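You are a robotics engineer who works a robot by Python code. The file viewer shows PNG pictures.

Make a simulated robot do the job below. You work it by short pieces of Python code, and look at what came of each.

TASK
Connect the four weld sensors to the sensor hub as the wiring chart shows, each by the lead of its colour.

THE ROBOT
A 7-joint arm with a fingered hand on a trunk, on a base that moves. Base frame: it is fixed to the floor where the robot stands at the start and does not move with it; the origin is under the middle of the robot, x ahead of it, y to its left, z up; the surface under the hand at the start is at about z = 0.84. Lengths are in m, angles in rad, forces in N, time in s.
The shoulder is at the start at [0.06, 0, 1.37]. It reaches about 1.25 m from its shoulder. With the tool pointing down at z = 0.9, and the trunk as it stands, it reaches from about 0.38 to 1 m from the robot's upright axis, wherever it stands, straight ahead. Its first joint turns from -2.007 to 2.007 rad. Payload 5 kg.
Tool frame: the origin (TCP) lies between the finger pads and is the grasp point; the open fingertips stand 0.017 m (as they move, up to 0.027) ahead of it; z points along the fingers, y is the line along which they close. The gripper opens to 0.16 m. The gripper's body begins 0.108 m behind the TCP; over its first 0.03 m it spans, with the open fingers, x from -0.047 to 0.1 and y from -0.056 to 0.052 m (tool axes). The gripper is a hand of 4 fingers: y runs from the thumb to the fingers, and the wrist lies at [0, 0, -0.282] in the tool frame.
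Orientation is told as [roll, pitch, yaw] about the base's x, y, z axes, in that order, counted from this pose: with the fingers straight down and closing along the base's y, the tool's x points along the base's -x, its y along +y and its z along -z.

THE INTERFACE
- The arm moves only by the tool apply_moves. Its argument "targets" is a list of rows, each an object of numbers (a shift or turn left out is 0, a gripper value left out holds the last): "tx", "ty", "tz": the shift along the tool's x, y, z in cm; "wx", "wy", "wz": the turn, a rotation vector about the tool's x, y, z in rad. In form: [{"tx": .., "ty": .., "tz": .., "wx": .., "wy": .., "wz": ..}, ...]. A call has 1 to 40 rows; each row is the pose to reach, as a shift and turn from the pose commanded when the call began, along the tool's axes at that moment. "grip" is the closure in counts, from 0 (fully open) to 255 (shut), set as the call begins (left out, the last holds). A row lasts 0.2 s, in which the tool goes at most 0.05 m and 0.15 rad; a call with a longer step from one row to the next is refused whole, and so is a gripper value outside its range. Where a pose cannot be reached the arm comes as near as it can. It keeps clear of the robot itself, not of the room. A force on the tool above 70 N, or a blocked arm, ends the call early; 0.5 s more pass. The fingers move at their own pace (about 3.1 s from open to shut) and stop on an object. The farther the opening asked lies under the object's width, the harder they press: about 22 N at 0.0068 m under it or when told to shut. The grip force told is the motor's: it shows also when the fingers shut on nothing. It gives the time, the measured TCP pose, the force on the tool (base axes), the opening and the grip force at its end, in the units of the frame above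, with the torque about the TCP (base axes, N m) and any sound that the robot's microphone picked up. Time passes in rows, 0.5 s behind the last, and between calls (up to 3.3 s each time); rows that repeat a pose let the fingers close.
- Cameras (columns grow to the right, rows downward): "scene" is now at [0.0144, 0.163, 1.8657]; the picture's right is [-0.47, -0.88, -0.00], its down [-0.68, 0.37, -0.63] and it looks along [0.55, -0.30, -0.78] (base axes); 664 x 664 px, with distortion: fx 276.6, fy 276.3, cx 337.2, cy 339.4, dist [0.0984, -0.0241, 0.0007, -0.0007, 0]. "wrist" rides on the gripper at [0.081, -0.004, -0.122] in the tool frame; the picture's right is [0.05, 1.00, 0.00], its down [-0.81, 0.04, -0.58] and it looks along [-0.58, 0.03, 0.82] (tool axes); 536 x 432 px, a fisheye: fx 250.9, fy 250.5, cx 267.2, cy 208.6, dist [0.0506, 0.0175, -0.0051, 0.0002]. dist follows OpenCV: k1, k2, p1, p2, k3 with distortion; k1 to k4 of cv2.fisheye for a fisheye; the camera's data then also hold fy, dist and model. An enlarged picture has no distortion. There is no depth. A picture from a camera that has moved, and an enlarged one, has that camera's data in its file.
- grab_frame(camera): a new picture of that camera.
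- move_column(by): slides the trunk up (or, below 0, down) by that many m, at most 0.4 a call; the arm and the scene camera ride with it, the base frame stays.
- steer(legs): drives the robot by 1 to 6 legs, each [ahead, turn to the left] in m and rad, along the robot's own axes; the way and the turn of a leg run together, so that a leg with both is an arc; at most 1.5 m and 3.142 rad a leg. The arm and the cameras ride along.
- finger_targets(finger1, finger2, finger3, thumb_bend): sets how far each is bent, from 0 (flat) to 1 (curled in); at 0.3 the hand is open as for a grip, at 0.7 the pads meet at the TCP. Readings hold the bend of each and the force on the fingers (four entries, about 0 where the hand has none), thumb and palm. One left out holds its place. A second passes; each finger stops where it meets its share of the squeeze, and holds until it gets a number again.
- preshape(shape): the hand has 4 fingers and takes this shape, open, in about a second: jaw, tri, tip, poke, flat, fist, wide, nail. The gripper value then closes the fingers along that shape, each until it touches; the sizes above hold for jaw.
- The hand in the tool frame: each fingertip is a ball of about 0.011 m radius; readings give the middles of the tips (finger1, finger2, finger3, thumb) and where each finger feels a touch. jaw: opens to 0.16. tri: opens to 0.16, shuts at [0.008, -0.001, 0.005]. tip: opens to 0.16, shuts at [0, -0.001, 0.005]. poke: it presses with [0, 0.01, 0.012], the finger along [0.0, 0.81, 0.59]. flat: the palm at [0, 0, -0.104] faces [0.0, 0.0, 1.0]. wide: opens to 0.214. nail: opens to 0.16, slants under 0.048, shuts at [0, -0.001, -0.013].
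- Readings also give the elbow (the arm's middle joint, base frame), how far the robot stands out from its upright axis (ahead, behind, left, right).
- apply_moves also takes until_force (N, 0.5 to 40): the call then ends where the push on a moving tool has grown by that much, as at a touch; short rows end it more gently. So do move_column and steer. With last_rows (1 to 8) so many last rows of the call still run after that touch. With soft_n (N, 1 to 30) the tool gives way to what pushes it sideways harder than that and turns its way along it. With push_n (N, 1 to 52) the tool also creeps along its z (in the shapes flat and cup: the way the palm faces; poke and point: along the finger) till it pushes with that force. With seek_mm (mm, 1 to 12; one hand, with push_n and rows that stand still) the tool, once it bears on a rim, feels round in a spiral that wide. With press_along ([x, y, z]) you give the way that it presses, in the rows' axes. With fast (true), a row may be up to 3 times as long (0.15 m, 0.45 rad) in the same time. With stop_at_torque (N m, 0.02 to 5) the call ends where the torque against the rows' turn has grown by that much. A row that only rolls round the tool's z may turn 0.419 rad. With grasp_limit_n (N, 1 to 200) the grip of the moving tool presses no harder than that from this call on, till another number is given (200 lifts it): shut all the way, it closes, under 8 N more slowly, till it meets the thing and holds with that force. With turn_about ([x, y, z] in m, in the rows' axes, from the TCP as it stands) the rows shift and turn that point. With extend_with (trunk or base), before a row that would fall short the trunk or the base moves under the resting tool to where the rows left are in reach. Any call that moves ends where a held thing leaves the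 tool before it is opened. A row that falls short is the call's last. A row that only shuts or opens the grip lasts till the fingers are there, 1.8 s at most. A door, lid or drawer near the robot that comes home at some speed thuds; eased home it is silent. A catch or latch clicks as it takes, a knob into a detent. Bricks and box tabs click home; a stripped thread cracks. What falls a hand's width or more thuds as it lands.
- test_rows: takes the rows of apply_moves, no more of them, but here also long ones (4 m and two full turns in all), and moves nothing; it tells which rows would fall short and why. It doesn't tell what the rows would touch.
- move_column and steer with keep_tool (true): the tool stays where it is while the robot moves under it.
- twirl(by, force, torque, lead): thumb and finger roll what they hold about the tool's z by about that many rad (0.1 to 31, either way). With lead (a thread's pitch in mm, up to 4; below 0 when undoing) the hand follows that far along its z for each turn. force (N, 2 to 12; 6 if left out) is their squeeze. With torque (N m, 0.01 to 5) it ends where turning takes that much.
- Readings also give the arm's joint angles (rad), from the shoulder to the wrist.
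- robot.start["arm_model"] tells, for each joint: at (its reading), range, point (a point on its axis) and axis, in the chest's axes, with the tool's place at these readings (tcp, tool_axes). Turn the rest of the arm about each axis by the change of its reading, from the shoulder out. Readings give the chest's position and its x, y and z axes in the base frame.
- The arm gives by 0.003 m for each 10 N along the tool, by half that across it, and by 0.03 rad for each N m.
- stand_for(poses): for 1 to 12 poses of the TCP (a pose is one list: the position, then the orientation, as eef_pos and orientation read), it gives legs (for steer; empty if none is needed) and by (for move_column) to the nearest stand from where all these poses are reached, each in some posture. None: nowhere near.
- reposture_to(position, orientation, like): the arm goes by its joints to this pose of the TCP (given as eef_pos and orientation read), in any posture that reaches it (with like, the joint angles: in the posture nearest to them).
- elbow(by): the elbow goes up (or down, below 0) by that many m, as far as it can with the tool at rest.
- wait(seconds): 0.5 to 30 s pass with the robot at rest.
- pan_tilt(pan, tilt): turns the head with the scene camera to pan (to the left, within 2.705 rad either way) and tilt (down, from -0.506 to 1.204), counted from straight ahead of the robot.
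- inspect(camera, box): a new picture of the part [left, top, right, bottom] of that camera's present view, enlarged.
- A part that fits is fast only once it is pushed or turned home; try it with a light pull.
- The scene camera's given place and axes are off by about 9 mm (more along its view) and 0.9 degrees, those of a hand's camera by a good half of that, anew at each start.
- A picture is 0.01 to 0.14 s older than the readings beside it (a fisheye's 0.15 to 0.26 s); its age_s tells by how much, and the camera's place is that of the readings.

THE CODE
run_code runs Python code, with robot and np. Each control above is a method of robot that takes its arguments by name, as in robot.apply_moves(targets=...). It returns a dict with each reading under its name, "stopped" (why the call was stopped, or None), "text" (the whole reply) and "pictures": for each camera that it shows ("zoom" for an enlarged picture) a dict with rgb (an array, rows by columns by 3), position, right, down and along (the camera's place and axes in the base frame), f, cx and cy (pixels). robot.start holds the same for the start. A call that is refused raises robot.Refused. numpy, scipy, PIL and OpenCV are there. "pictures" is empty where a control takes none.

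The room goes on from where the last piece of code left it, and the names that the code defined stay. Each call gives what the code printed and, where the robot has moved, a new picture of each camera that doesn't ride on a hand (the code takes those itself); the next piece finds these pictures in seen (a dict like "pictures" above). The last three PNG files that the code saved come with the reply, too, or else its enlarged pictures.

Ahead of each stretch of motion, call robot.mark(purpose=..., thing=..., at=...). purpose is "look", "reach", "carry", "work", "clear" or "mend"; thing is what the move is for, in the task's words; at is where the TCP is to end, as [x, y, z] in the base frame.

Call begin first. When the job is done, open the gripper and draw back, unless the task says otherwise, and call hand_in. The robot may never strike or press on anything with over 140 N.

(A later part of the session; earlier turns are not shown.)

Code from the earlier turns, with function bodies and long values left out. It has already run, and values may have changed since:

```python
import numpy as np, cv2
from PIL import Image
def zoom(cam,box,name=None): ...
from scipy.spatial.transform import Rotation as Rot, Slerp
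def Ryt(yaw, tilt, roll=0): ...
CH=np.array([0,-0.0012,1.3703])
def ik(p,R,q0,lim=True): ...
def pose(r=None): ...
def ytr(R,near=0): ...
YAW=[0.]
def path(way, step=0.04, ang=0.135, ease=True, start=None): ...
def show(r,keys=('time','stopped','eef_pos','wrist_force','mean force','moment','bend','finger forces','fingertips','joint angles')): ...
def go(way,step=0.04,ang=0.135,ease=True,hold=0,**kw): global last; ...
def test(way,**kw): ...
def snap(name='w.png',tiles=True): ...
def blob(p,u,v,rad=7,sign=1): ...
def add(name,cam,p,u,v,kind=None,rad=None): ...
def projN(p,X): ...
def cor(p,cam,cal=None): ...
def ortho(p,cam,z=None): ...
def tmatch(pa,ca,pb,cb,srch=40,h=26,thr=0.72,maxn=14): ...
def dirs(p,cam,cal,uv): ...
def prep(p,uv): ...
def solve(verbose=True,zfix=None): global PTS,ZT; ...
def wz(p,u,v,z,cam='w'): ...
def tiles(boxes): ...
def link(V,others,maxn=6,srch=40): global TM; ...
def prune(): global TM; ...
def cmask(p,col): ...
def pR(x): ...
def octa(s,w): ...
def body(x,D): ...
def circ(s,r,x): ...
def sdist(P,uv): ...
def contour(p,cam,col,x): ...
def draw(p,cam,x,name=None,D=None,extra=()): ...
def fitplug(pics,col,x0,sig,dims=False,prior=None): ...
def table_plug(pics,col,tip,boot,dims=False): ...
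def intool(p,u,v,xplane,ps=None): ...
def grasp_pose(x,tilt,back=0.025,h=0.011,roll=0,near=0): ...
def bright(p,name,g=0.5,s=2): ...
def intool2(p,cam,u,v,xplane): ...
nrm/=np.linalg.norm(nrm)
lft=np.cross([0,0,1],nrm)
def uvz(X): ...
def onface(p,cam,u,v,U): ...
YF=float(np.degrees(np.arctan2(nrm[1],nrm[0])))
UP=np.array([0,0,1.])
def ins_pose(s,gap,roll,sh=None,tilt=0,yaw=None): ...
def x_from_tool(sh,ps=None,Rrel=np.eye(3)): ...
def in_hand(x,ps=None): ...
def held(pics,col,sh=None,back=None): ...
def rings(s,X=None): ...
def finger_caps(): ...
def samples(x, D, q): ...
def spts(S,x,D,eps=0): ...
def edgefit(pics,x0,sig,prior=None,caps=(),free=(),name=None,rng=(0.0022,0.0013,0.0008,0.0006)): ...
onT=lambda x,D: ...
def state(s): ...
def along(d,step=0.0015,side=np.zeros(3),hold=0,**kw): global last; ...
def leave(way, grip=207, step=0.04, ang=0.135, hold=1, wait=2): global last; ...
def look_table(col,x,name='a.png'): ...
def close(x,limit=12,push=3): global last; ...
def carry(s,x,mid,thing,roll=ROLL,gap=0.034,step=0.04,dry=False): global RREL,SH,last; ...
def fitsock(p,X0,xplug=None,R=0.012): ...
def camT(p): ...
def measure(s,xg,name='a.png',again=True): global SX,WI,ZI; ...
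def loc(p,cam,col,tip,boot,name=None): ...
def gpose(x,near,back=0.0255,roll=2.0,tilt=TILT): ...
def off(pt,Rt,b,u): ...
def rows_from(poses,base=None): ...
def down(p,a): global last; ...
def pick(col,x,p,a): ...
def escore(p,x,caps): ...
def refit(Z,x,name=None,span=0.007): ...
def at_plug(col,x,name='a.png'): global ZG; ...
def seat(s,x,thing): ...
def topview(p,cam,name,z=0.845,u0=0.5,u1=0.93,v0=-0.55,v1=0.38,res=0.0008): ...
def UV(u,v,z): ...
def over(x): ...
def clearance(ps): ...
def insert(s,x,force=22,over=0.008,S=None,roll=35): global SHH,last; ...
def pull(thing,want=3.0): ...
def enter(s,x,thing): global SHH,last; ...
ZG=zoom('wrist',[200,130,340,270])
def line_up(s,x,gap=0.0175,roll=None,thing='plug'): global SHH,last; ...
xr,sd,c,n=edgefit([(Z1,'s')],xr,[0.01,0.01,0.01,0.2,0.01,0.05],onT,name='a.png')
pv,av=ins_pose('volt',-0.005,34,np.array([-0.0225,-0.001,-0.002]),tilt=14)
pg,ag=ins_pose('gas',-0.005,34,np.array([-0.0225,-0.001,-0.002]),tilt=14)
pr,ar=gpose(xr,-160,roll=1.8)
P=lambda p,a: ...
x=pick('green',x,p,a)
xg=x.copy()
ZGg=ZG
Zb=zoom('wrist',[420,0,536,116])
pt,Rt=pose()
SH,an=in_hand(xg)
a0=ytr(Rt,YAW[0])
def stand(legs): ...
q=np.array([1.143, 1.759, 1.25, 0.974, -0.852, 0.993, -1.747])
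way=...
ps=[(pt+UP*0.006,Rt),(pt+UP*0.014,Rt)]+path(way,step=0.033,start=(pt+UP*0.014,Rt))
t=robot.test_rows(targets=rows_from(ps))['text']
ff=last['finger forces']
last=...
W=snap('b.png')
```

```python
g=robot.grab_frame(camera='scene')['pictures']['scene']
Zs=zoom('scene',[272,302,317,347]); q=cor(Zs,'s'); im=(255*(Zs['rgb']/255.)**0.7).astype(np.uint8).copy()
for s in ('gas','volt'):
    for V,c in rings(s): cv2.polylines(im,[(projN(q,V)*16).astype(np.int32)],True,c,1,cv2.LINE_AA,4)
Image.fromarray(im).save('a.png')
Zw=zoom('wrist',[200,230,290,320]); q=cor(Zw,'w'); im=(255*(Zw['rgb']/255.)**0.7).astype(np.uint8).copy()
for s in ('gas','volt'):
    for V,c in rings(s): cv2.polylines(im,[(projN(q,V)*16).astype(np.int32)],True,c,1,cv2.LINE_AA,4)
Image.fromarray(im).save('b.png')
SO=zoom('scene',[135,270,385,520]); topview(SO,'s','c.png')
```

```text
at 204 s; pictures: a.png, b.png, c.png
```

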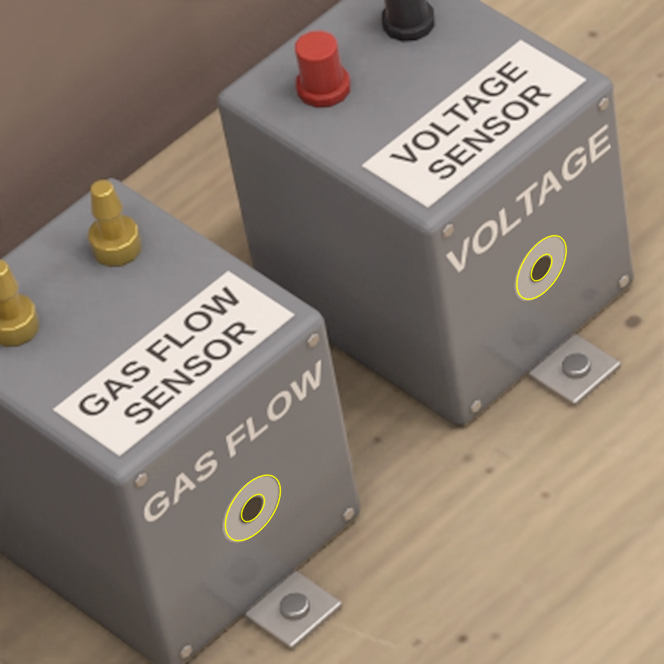

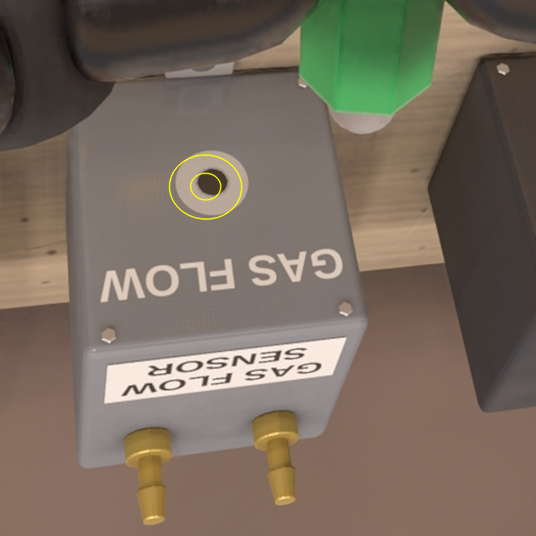

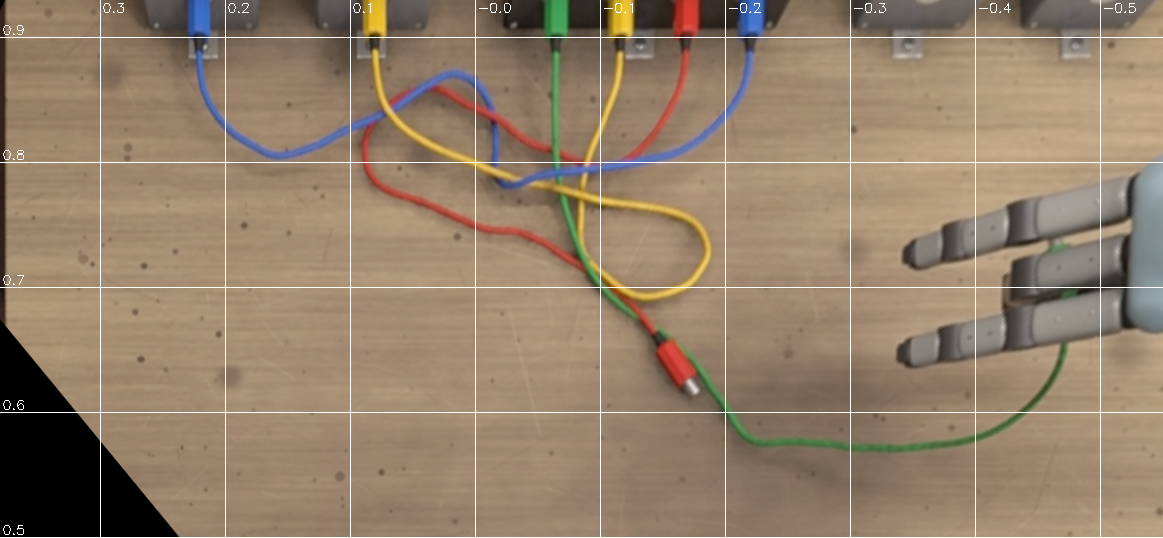

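```python
ZG=ZGg
p,a=ins_pose('gas',0.034,34,SH,tilt=14.2,yaw=YF+1.5); print(uvz(p))
way=[(UV(0.71,-0.41,0.995),(-7,14,19)),(UV(0.80,-0.418,0.962),(-10,14,27)),(UV(0.818,-0.372,0.908),(-11,14,31)),(p-nrm*0.016+UP*0.004-lft*0.003,(a[0],14.2,33)),(p,a)]
ps=path(way,step=0.033); t=robot.test_rows(targets=rows_from(ps))['text']; print(len(ps),t); clearance(ps)
assert t.startswith('every row')
go(way,step=0.033)
if not last['stopped']:
    last=robot.finger_targets(finger1=0.0,finger3=0.0); show(last); print(last.get('touch'))
    xh=measure('gas',xg); print(in_hand(xh))
    SO=zoom('scene',[135,270,385,520]); topview(SO,'s','c.png')
```

```text
[ 0.8498 -0.3411  0.8802]
12 every row is in reach
fingertips at the last pose, as now bent (base frame): [[0.743, -0.43, 0.928], [0.751, -0.517, 0.898], [0.798, -0.452, 0.936], [0.745, -0.545, 0.881]]
u,v,z [ 0.629 -0.373  1.008] yaw -5.0 table 0.166 face -
u,v,z [ 0.685 -0.402  1.   ] yaw -6.0 table 0.157 face -
u,v,z [ 0.745 -0.416  0.986] yaw -8.0 table 0.139 face -
u,v,z [ 0.802 -0.417  0.96 ] yaw -10.0 table 0.108 face -
u,v,z [ 0.816 -0.378  0.914] yaw -11.0 table 0.058 face 0.083
u,v,z [ 0.839 -0.343  0.882] yaw -11.0 table 0.024 face 0.028
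time=206.3; eef_pos=[0.7532, -0.5215, 0.8816]; wrist_force=[0.5, 0.2, -0.5]; moment=[0.04, 0.04, 0.02]; bend=[0.23, 0.73, 0.27, 0.57]; finger forces=[0.0, 19.2, 0.1, 0.0, 18.5, 0.0]; fingertips=[[0.0298, 0.0985, 0.0031], [0.0, 0.0122, -0.0122], [-0.0297, 0.0945, 0.0053], [-0.0003, -0.0198, -0.013]]; joint angles=[0.881, 1.691, 1.161, 1.328, -0.887, 0.946, -1.801] ytr [-11.17  14.1   34.13]
time=207.4; eef_pos=[0.753, -0.5213, 0.8819]; wrist_force=[-0.4, -0.2, 0.0]; mean force=[-0.06, 0.24, 0.05]; moment=[0.01, 0.0, -0.01]; bend=[0.04, 0.73, 0.03, 0.57]; finger forces=[0.0, 19.1, 0.1, 0.1, 18.6, 0.0]; fingertips=[[0.0303, 0.1221, -0.0131], [0.0, 0.0122, -0.0122], [-0.03, 0.1225, -0.0133], [-0.0003, -0.0198, -0.013]]; joint angles=[0.881, 1.689, 1.161, 1.332, -0.887, 0.944, -1.801] ytr [-11.17  14.35  33.99]
[None, [0.0003, 0.0057, -0.0118], None, [0.0007, -0.0118, -0.0121]]
socket [-0.0024  0.0019 -0.001 ] n 58 rms 0.4
moved in hand [0.0001 0.0006 0.0006] [ 0.8672 -0.18    4.078 ] cost 15.3 [54]
angles [-11.9385  -1.1709  35.6033] tip-socket [-0.0184 -0.0011  0.0015]
(array([-0.0227, -0.0022, -0.0011]), array([ -1.3378, -14.8886,   1.2846]))
at 207 s; pictures: scene, b.png, a.png, c.png
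```

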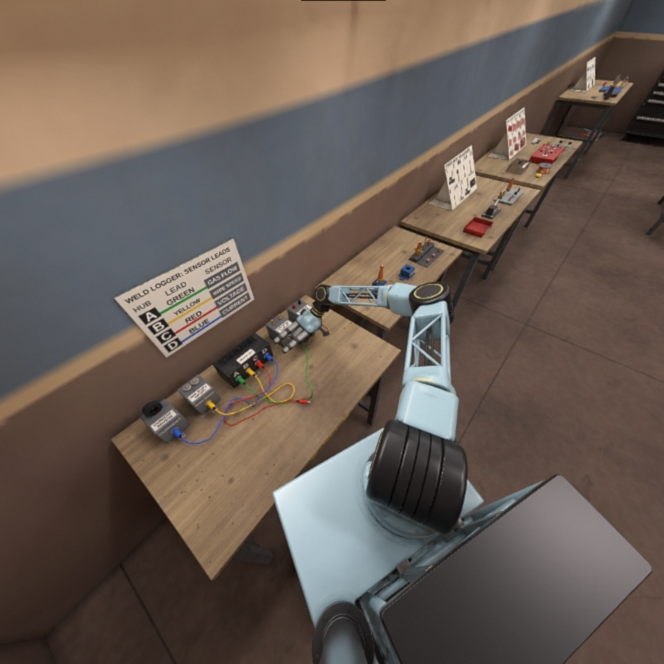

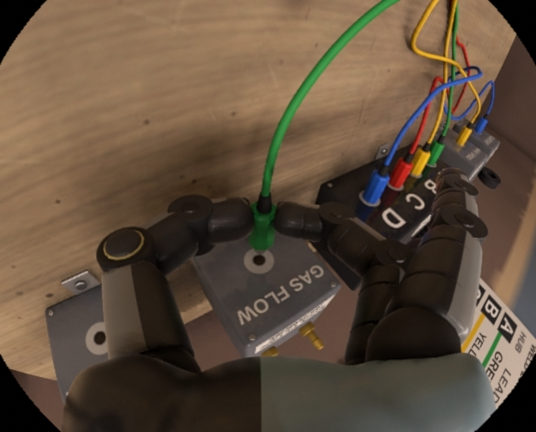

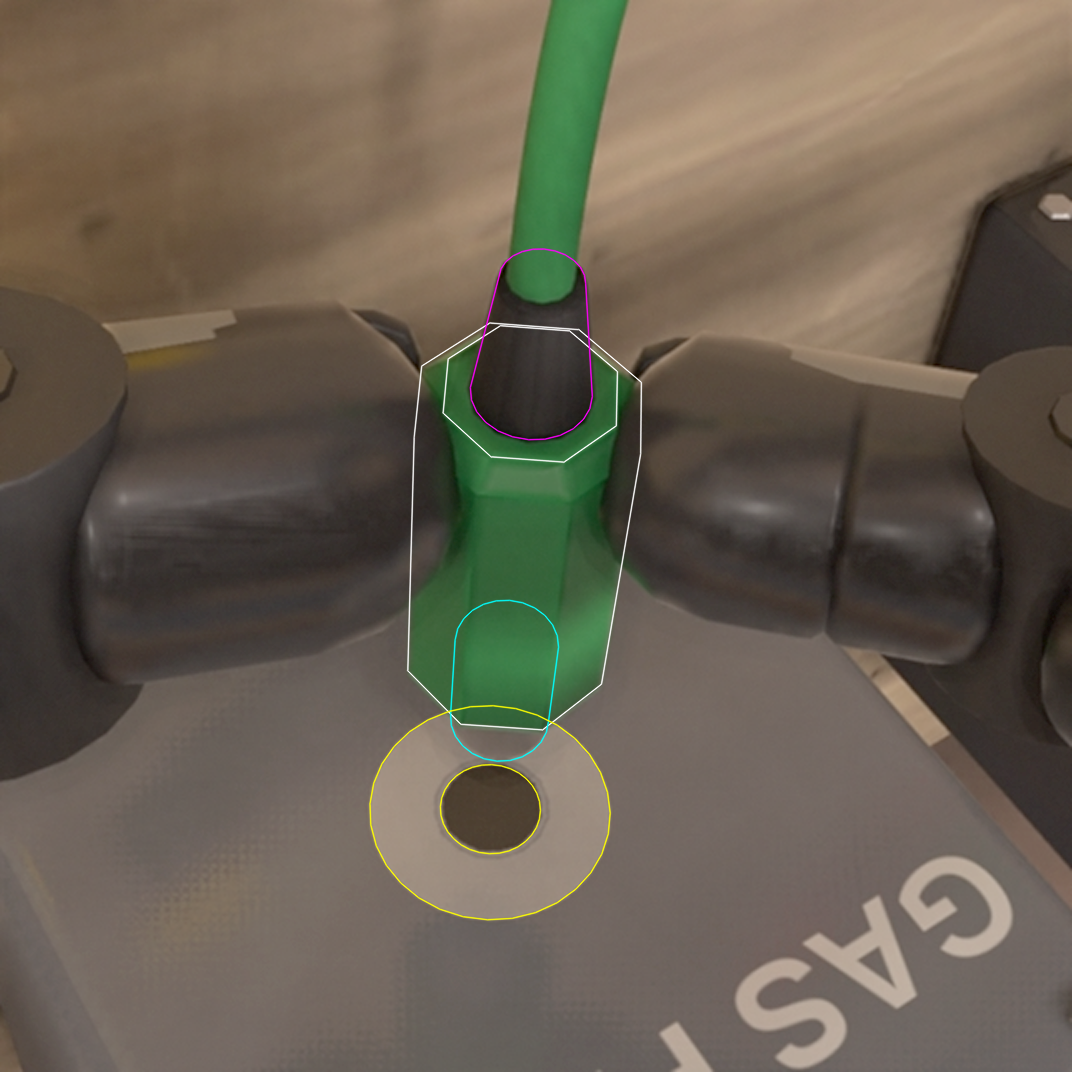

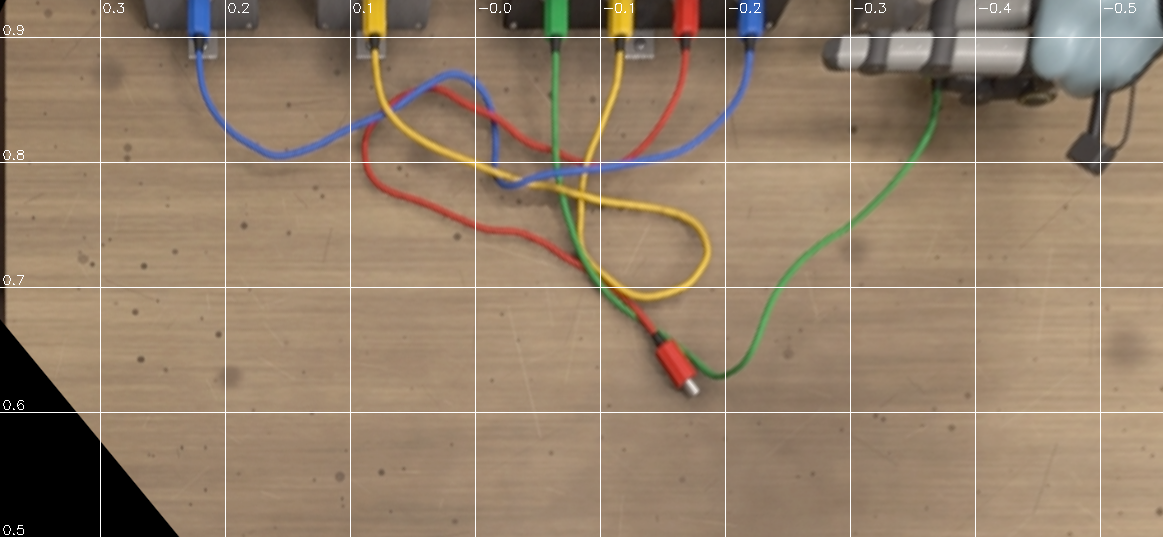

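```python
Z1=zoom('scene',[290,385,320,415],'a.png')
xr,sd,c,n=edgefit([(Z1,'s')],xr,[0.01,0.01,0.01,0.2,0.01,0.05],onT,name='b.png'); print(uvz(xr[:3]),np.degrees(xr[3]),c,n)
m=cmask(Z1,'green'); ys,xs=np.nonzero(m)
for x0_ in range(0,664,25):
    k=(np.abs(xs-x0_)<2)
    if k.any() and np.ptp(ys[k])<60:
        print(x0_,round(ys[k].mean()),np.ptp(ys[k]),(pR(xr).T@(wz(Z1,x0_,ys[k].mean(),0.8425,'s')-xr[:3])).round(4))
```

```text
[ 0.6236 -0.168   0.8481] -158.93274290289276 5.135539253693386 [95]
0 380 20 [-0.0898 -0.0098 -0.0055]
25 377 21 [-0.0839 -0.0084 -0.0055]
50 372 20 [-0.0781 -0.0066 -0.0056]
75 368 17 [-0.0723 -0.0051 -0.0056]
100 365 11 [-0.0663 -0.0038 -0.0056]
125 361 6 [-0.0605 -0.0021 -0.0056]
175 334 2 [-0.0497  0.0061 -0.0057]
200 330 5 [-0.0439  0.0079 -0.0058]
225 326 11 [-0.038   0.0095 -0.0058]
275 312 5 [-0.0264  0.0141 -0.0058]
300 312 13 [-0.0203  0.0149 -0.0059]
325 309 17 [-0.0143  0.0161 -0.0059]
350 305 17 [-0.0084  0.0179 -0.0059]
at 207 s; pictures: a.png, b.png
```

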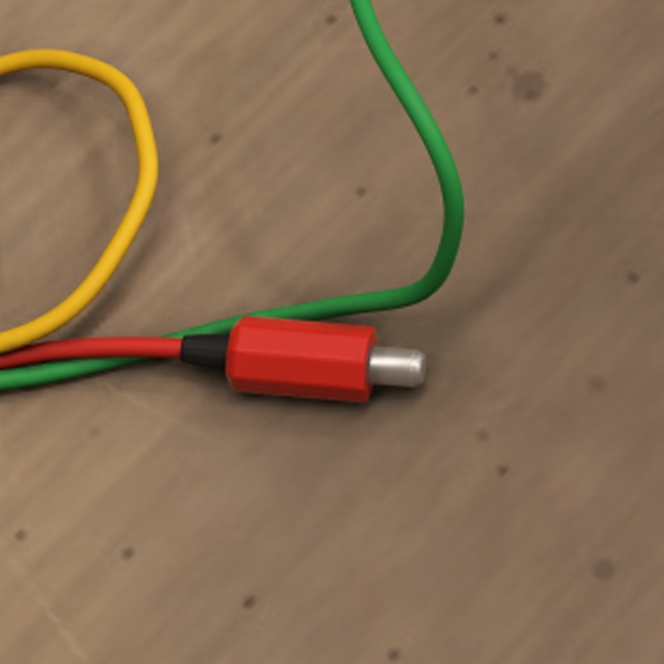

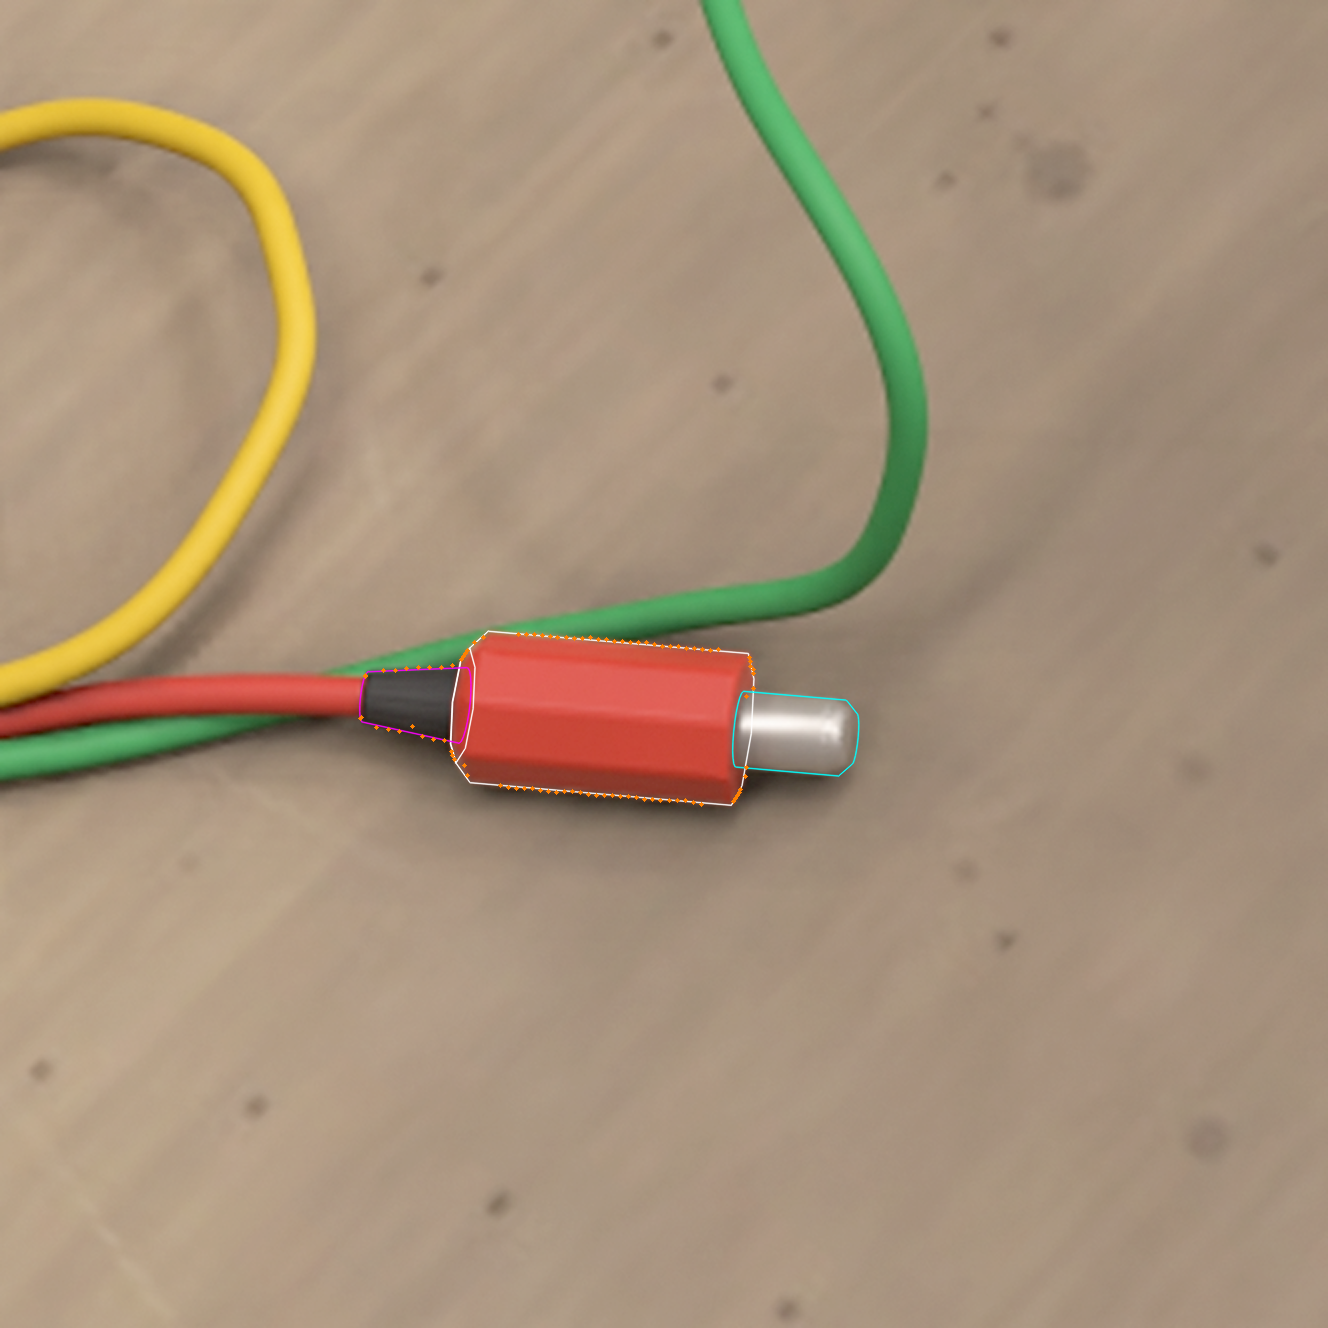

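```python
pt,Rt=pose(); a0=tuple(ytr(Rt,YAW[0])); P_pre=(pt.copy(),a0)
way=[(UV(0.836,-0.40,0.895),a0),(UV(0.828,-0.487,0.903),a0)]
test(way,step=0.033); clearance(path(way,step=0.033))
robot.mark(purpose='mend',thing='green lead: draw it away from the red plug',at=[float(v) for v in way[-1][0]])
go(way,step=0.033)
SO=zoom('scene',[135,270,385,520]); topview(SO,'s','c.png')
Z1=zoom('scene',[280,370,330,420],'a.png')
```

```text
7 every row is in reach
fingertips at the last pose, as now bent (base frame): [[0.687, -0.556, 0.975], [0.698, -0.654, 0.919], [0.743, -0.575, 0.987], [0.692, -0.682, 0.902]]
u,v,z [ 0.846 -0.355  0.886] yaw -11.0 table 0.027 face 0.021
u,v,z [ 0.835 -0.406  0.896] yaw -11.0 table 0.037 face 0.032
u,v,z [ 0.829 -0.458  0.902] yaw -11.0 table 0.043 face 0.038
u,v,z [ 0.828 -0.487  0.903] yaw -11.0 table 0.044 face 0.071
time=209.4; eef_pos=[0.6996, -0.6573, 0.9015]; wrist_force=[-0.4, -0.2, -0.1]; moment=[-0.01, 0.02, 0.0]; bend=[0.01, 0.73, 0.01, 0.57]; finger forces=[0.0, 19.0, 0.0, 0.0, 18.2, 0.0]; fingertips=[[0.0301, 0.1255, -0.0157], [0.0, 0.0122, -0.0122], [-0.0295, 0.1261, -0.0159], [-0.0003, -0.0198, -0.013]]; joint angles=[0.899, 1.716, 1.225, 1.021, -0.827, 1.19, -2.033] ytr [-11.09  14.36  34.04]
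at 211 s; pictures: scene, c.png, a.png
```

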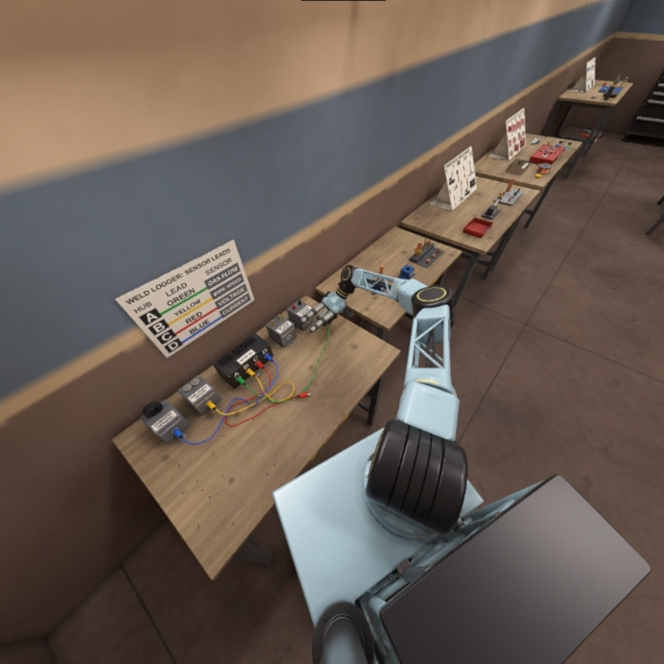

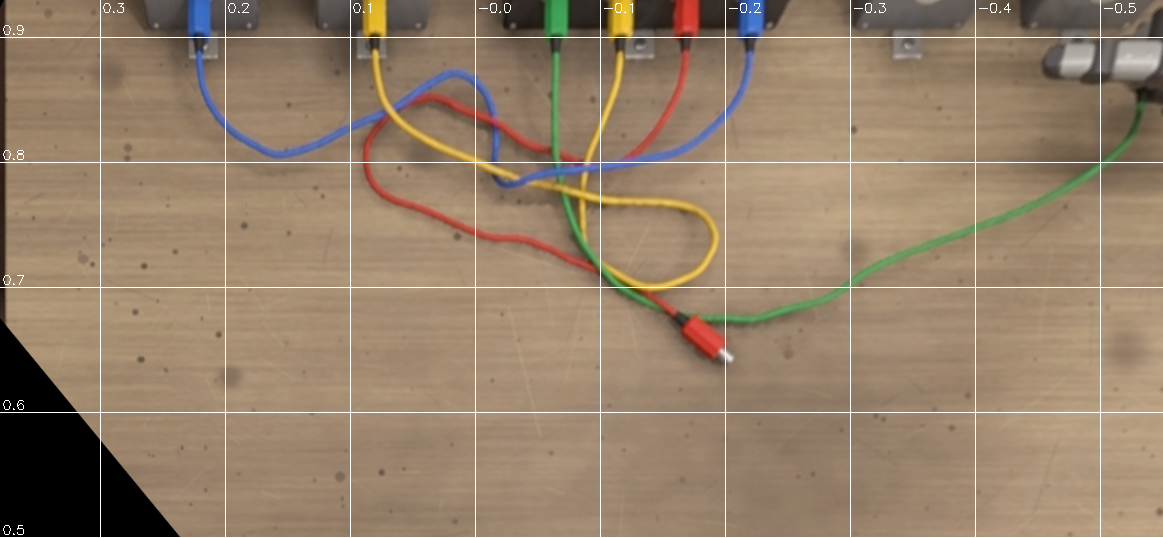

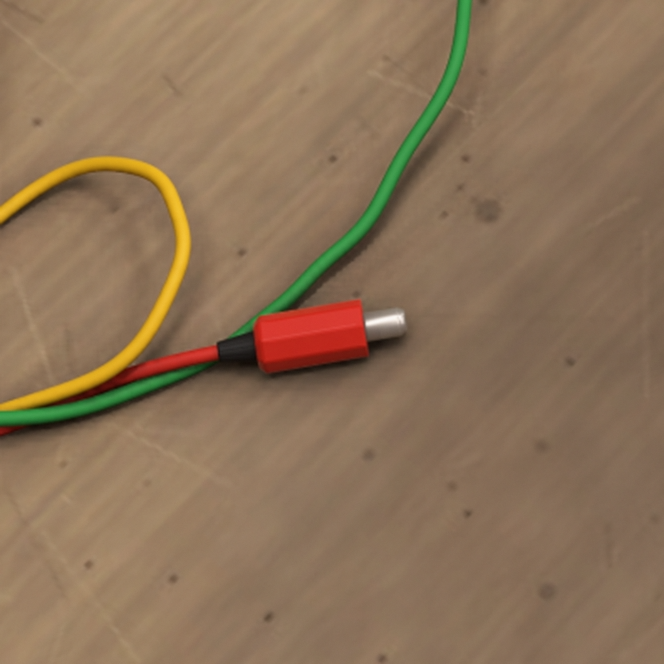

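```python
pt,Rt=pose()
way=[(UV(0.845,-0.465,0.965),(-11,14,31)),(UV(0.868,-0.41,1.04),(-11,14,27)),(UV(0.892,-0.31,1.105),(-11,14,22)),(UV(0.905,-0.22,1.128),(-11,14,20))]
test(way,step=0.036)
robot.mark(purpose='mend',thing='green lead: slide it back off the red plug',at=[float(v) for v in way[-1][0]])
go(way,step=0.036)
SO=zoom('scene',[135,270,385,520]); topview(SO,'s','c.png')
Z1=zoom('scene',[265,360,325,420],'a.png')
```

```text
13 every row is in reach
fingertips at the last pose, as now bent (base frame): [[0.825, -0.297, 1.179], [0.834, -0.408, 1.143], [0.881, -0.313, 1.192], [0.827, -0.439, 1.134]]
time=213.7; eef_pos=[0.8348, -0.4168, 1.1285]; wrist_force=[0.9, -0.1, -0.5]; moment=[-0.01, -0.04, 0.0]; bend=[0.01, 0.74, 0.01, 0.57]; finger forces=[0.0, 18.7, 0.1, 0.0, 17.3, 0.1]; fingertips=[[0.0301, 0.1255, -0.0157], [0.0, 0.0122, -0.0122], [-0.0295, 0.1261, -0.0159], [-0.0003, -0.0198, -0.013]]; joint angles=[0.74, 1.225, 1.218, 1.641, -0.934, 0.878, -1.314] ytr [-11.17  14.04  19.95]
at 214 s; pictures: scene, c.png, a.png
```

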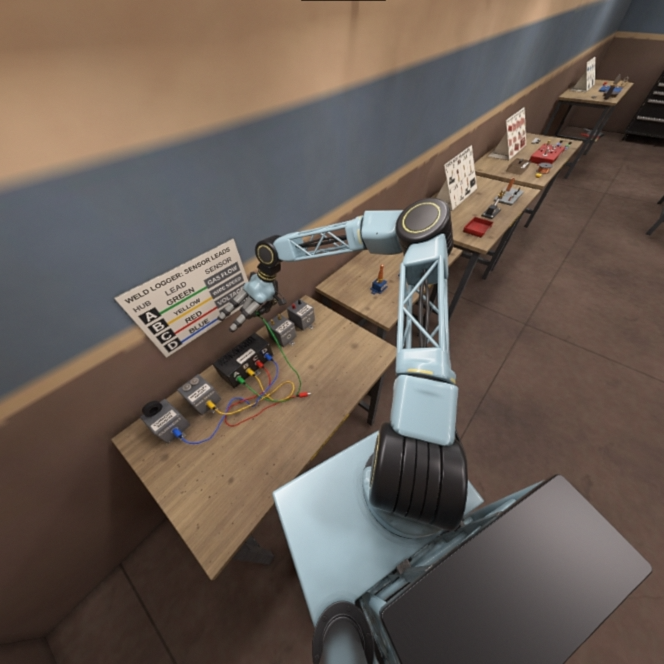

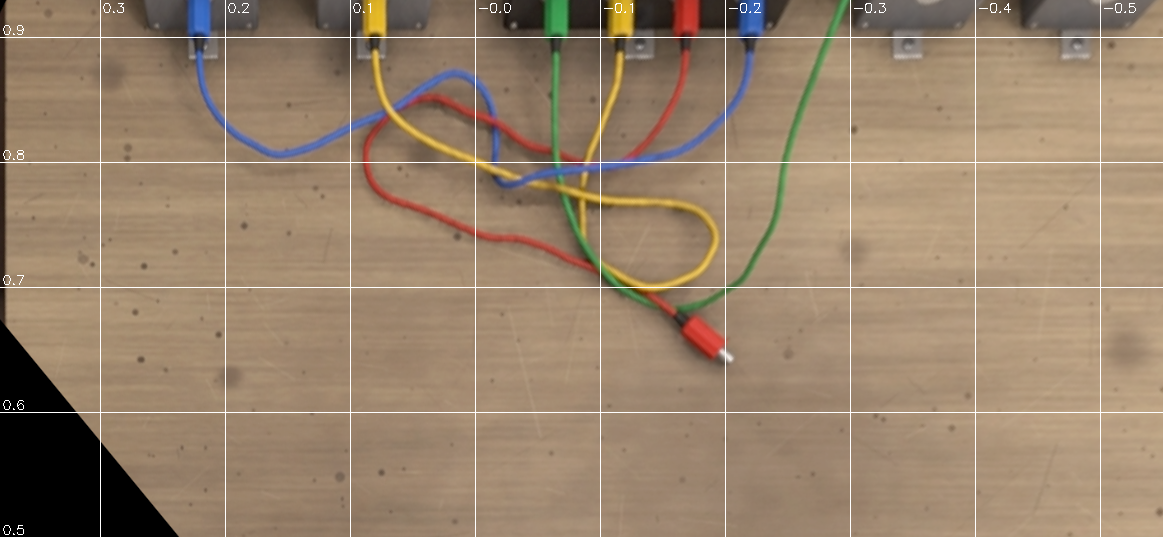

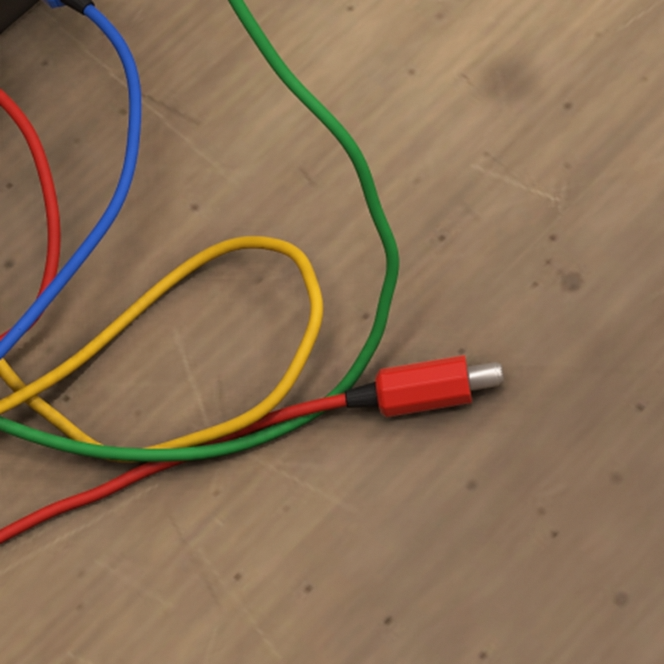

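```python
way=[(UV(0.915,-0.18,1.145),(-11,14,20)),(UV(0.92,-0.14,1.158),(-11,14,20))]
robot.mark(purpose='mend',thing='green lead: slide it back off the red plug',at=[float(v) for v in way[-1][0]])
go(way,step=0.03)
Z1=zoom('scene',[265,360,325,420],'a.png')
Z2=zoom('scene',[200,280,340,420],'b.png')
```

```text
time=215.1; eef_pos=[0.8676, -0.3405, 1.1576]; wrist_force=[-0.3, 0.7, -0.4]; moment=[0.0, -0.01, 0.0]; bend=[0.01, 0.74, 0.01, 0.57]; finger forces=[0.0, 18.8, 0.1, 0.0, 17.4, 0.1]; fingertips=[[0.0301, 0.1255, -0.0157], [0.0, 0.0122, -0.0122], [-0.0295, 0.1261, -0.0159], [-0.0003, -0.0198, -0.013]]; joint angles=[0.644, 1.169, 1.232, 1.67, -0.922, 0.86, -1.196] ytr [-10.78  13.69  20.2 ]
at 215 s; pictures: scene, a.png, b.png
```

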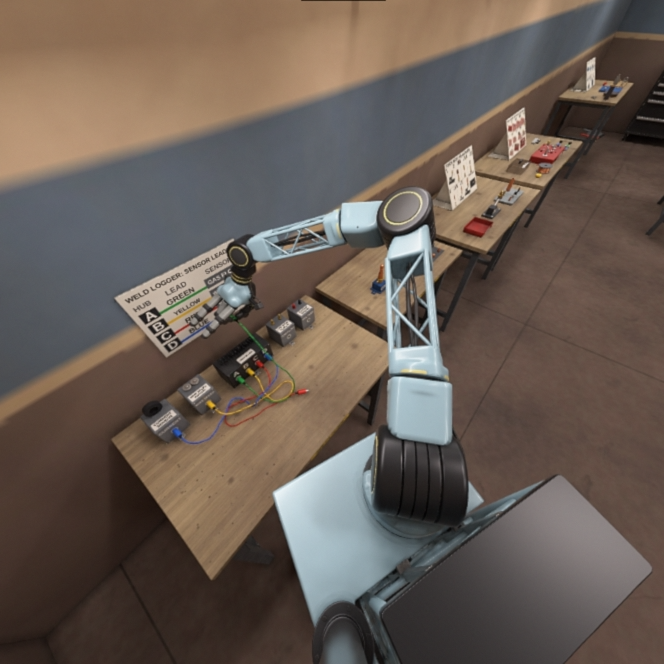

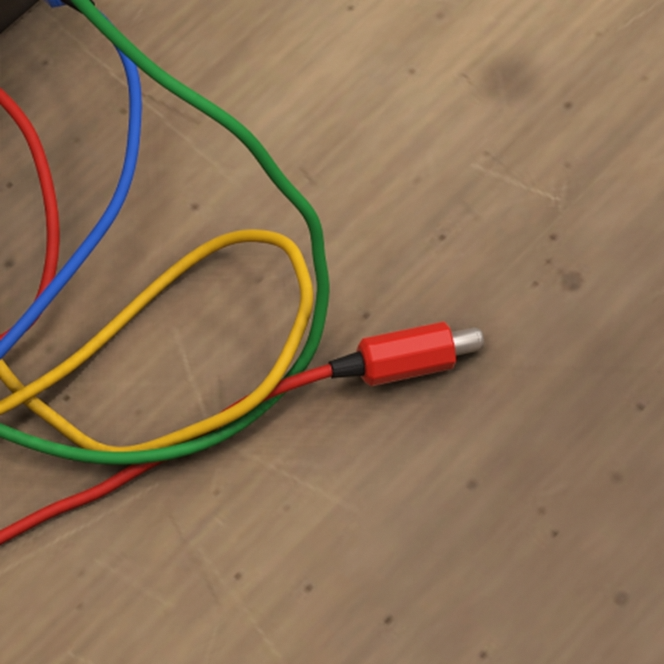

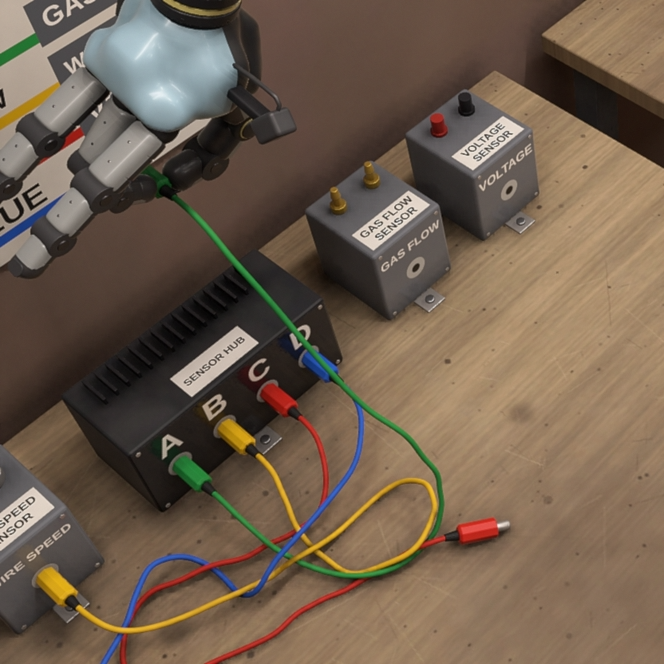

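```python
p=P_pre[0]+lft*0.001-UP*0.0025+nrm*0.002; a=(YF+1.0,15.0,34)
way=[(UV(0.888,-0.20,1.075),(-11,14,23)),(UV(0.85,-0.31,0.995),(-11,14,28)),(UV(0.826,-0.375,0.93),(-11,14.5,32)),(p-nrm*0.02+UP*0.008-lft*0.012,(a[0],15,33.5)),(p,a)]
test(way,step=0.036); clearance(path(way,step=0.036))
robot.mark(purpose='carry',thing='green lead: plug to the gas flow sensor',at=[float(v) for v in p+nrm*0.032])
go(way,step=0.036,hold=1)
xh=measure('gas',xg); print(in_hand(xh))
SO=zoom('scene',[135,270,385,520]); topview(SO,'s','c.png')
```

```text
14 every row is in reach
fingertips at the last pose, as now bent (base frame): [[0.742, -0.416, 0.956], [0.751, -0.516, 0.897], [0.797, -0.436, 0.969], [0.745, -0.544, 0.88]]
u,v,z [ 0.916 -0.148  1.143] yaw -11.0 table 0.296 face -
u,v,z [ 0.895 -0.185  1.091] yaw -11.0 table 0.243 face -
u,v,z [ 0.875 -0.232  1.048] yaw -11.0 table 0.198 face -
u,v,z [ 0.858 -0.286  1.013] yaw -11.0 table 0.161 face -
u,v,z [ 0.84  -0.337  0.975] yaw -11.0 table 0.12 face -
u,v,z [ 0.826 -0.374  0.926] yaw -11.0 table 0.068 face 0.073
u,v,z [ 0.842 -0.346  0.882] yaw -12.0 table 0.023 face 0.025
time=218.6; eef_pos=[0.7525, -0.5207, 0.8799]; wrist_force=[0.2, -0.5, -0.6]; moment=[0.02, -0.04, 0.01]; bend=[0.01, 0.74, 0.01, 0.57]; finger forces=[0.0, 18.7, 0.0, 0.1, 17.2, 0.0]; fingertips=[[0.0301, 0.1255, -0.0157], [0.0, 0.0122, -0.0122], [-0.0295, 0.1261, -0.0159], [-0.0005, -0.0184, -0.0137]]; joint angles=[0.897, 1.698, 1.162, 1.353, -0.909, 0.913, -1.777] ytr [-11.78  15.26  33.99]
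socket [-0.0004  0.0024 -0.0003] n 57 rms 0.37
moved in hand [-0.      0.0004  0.    ] [-0.2064  1.1071  8.1754] cost 18.2 [52]
angles [-14.424    0.9014  39.5617] tip-socket [-0.0191 -0.002   0.    ]
(array([-0.0248, -0.0018, -0.0009]), array([ -1.7301, -13.0296,   5.1272]))
at 219 s; pictures: scene, b.png, a.png, c.png
```

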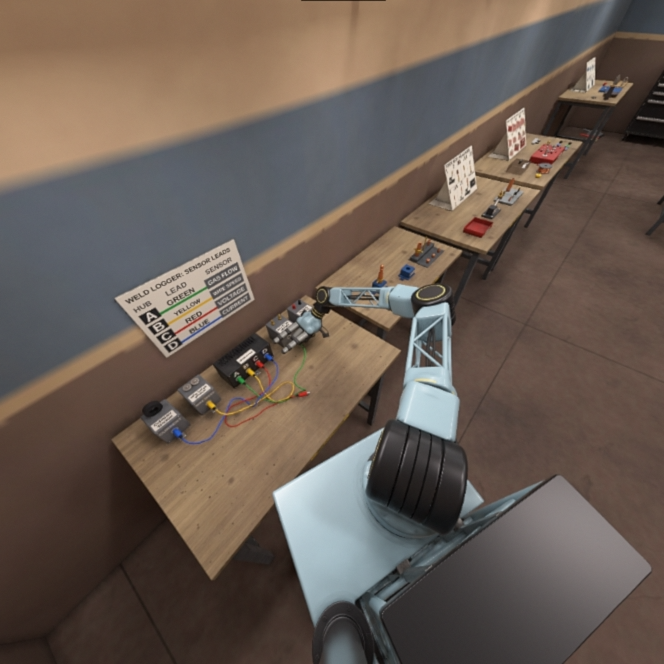

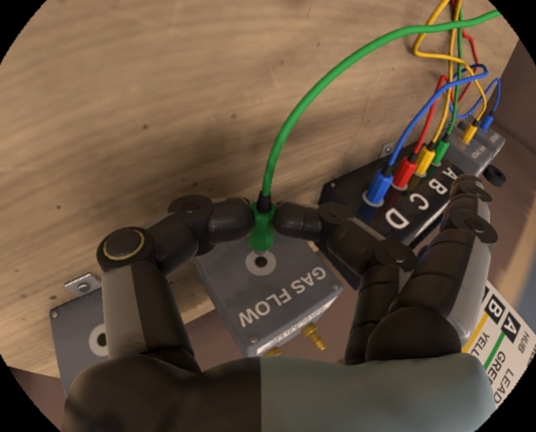

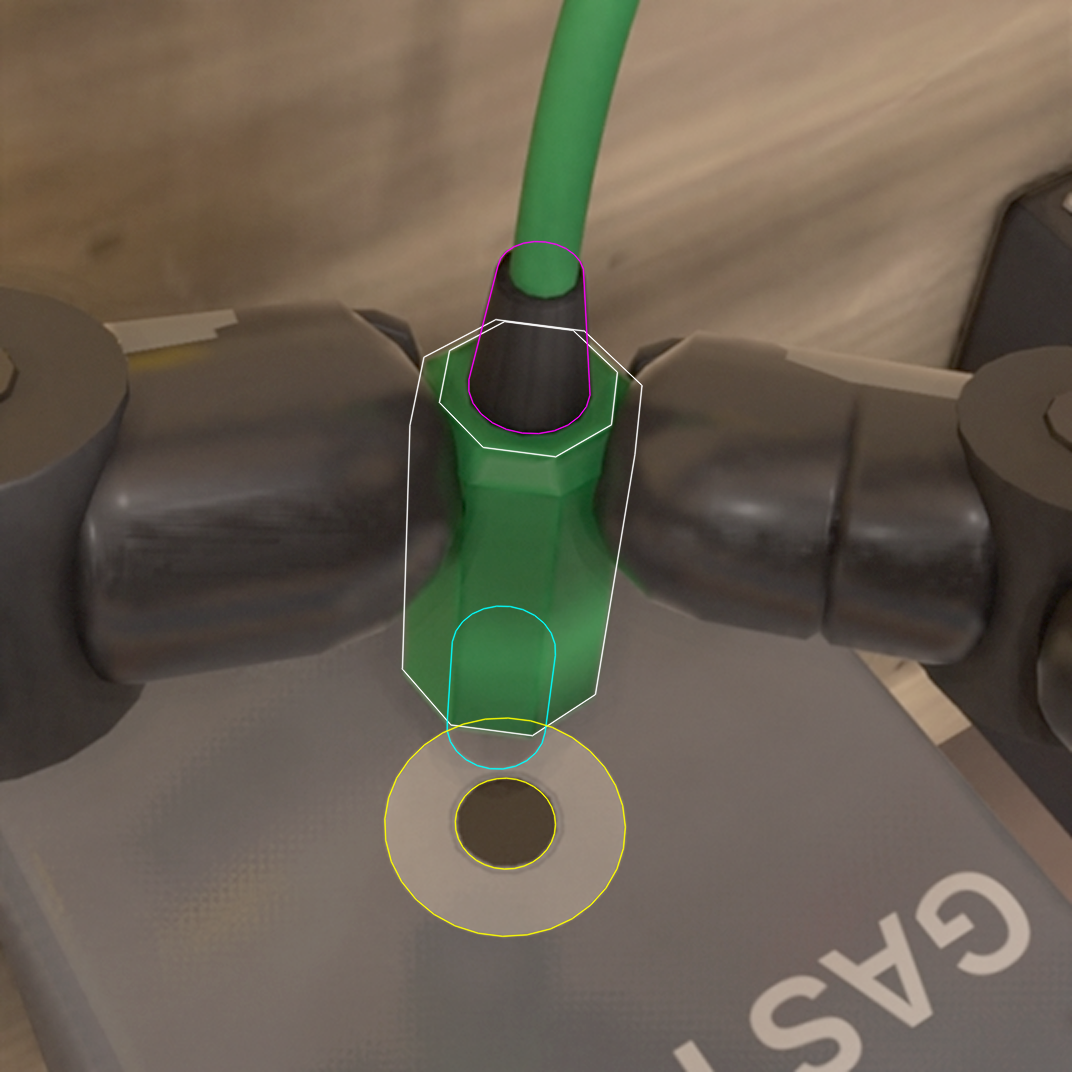

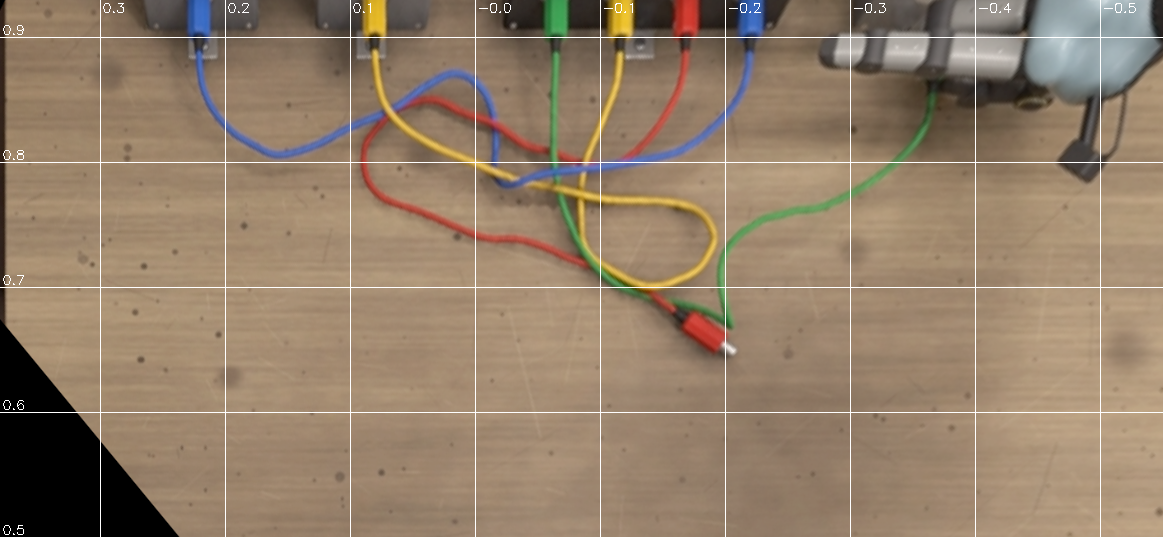

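```python
Z1=zoom('scene',[280,370,320,410],'a.png')
Z2=zoom('scene',[250,330,340,420],'b.png')
```

```text
at 219 s; pictures: a.png, b.png
```

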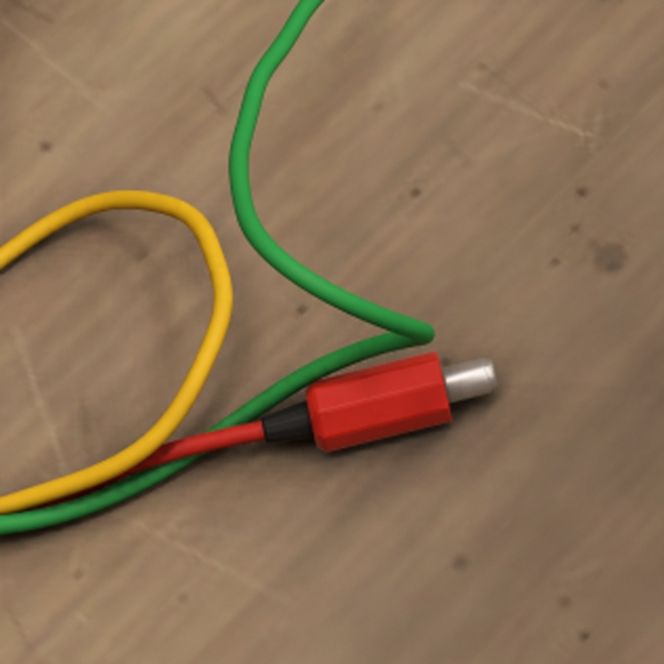

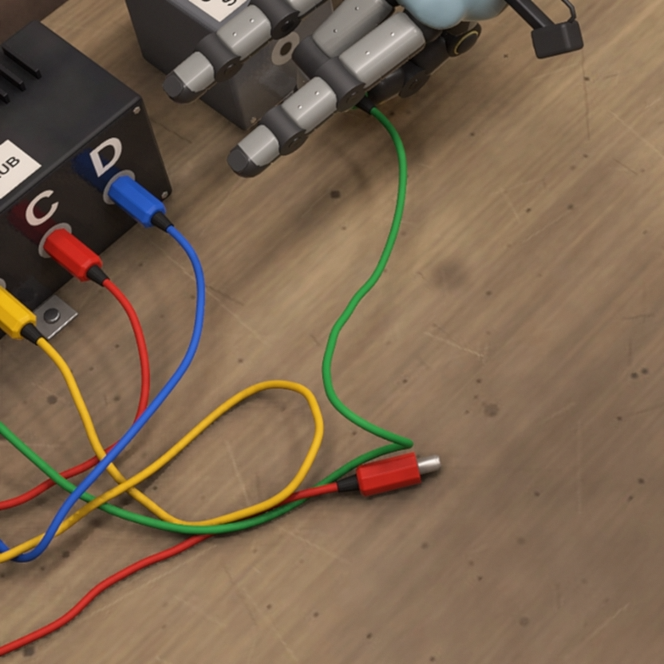

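```python
from skimage.morphology import skeletonize if False else None
```

```text
Traceback (most recent call last):
  File "code127", line 2
    from skimage.morphology import skeletonize if False else None
                                               ^^
SyntaxError: invalid syntax
at 219 s; pictures: none, as the robot has not moved
```

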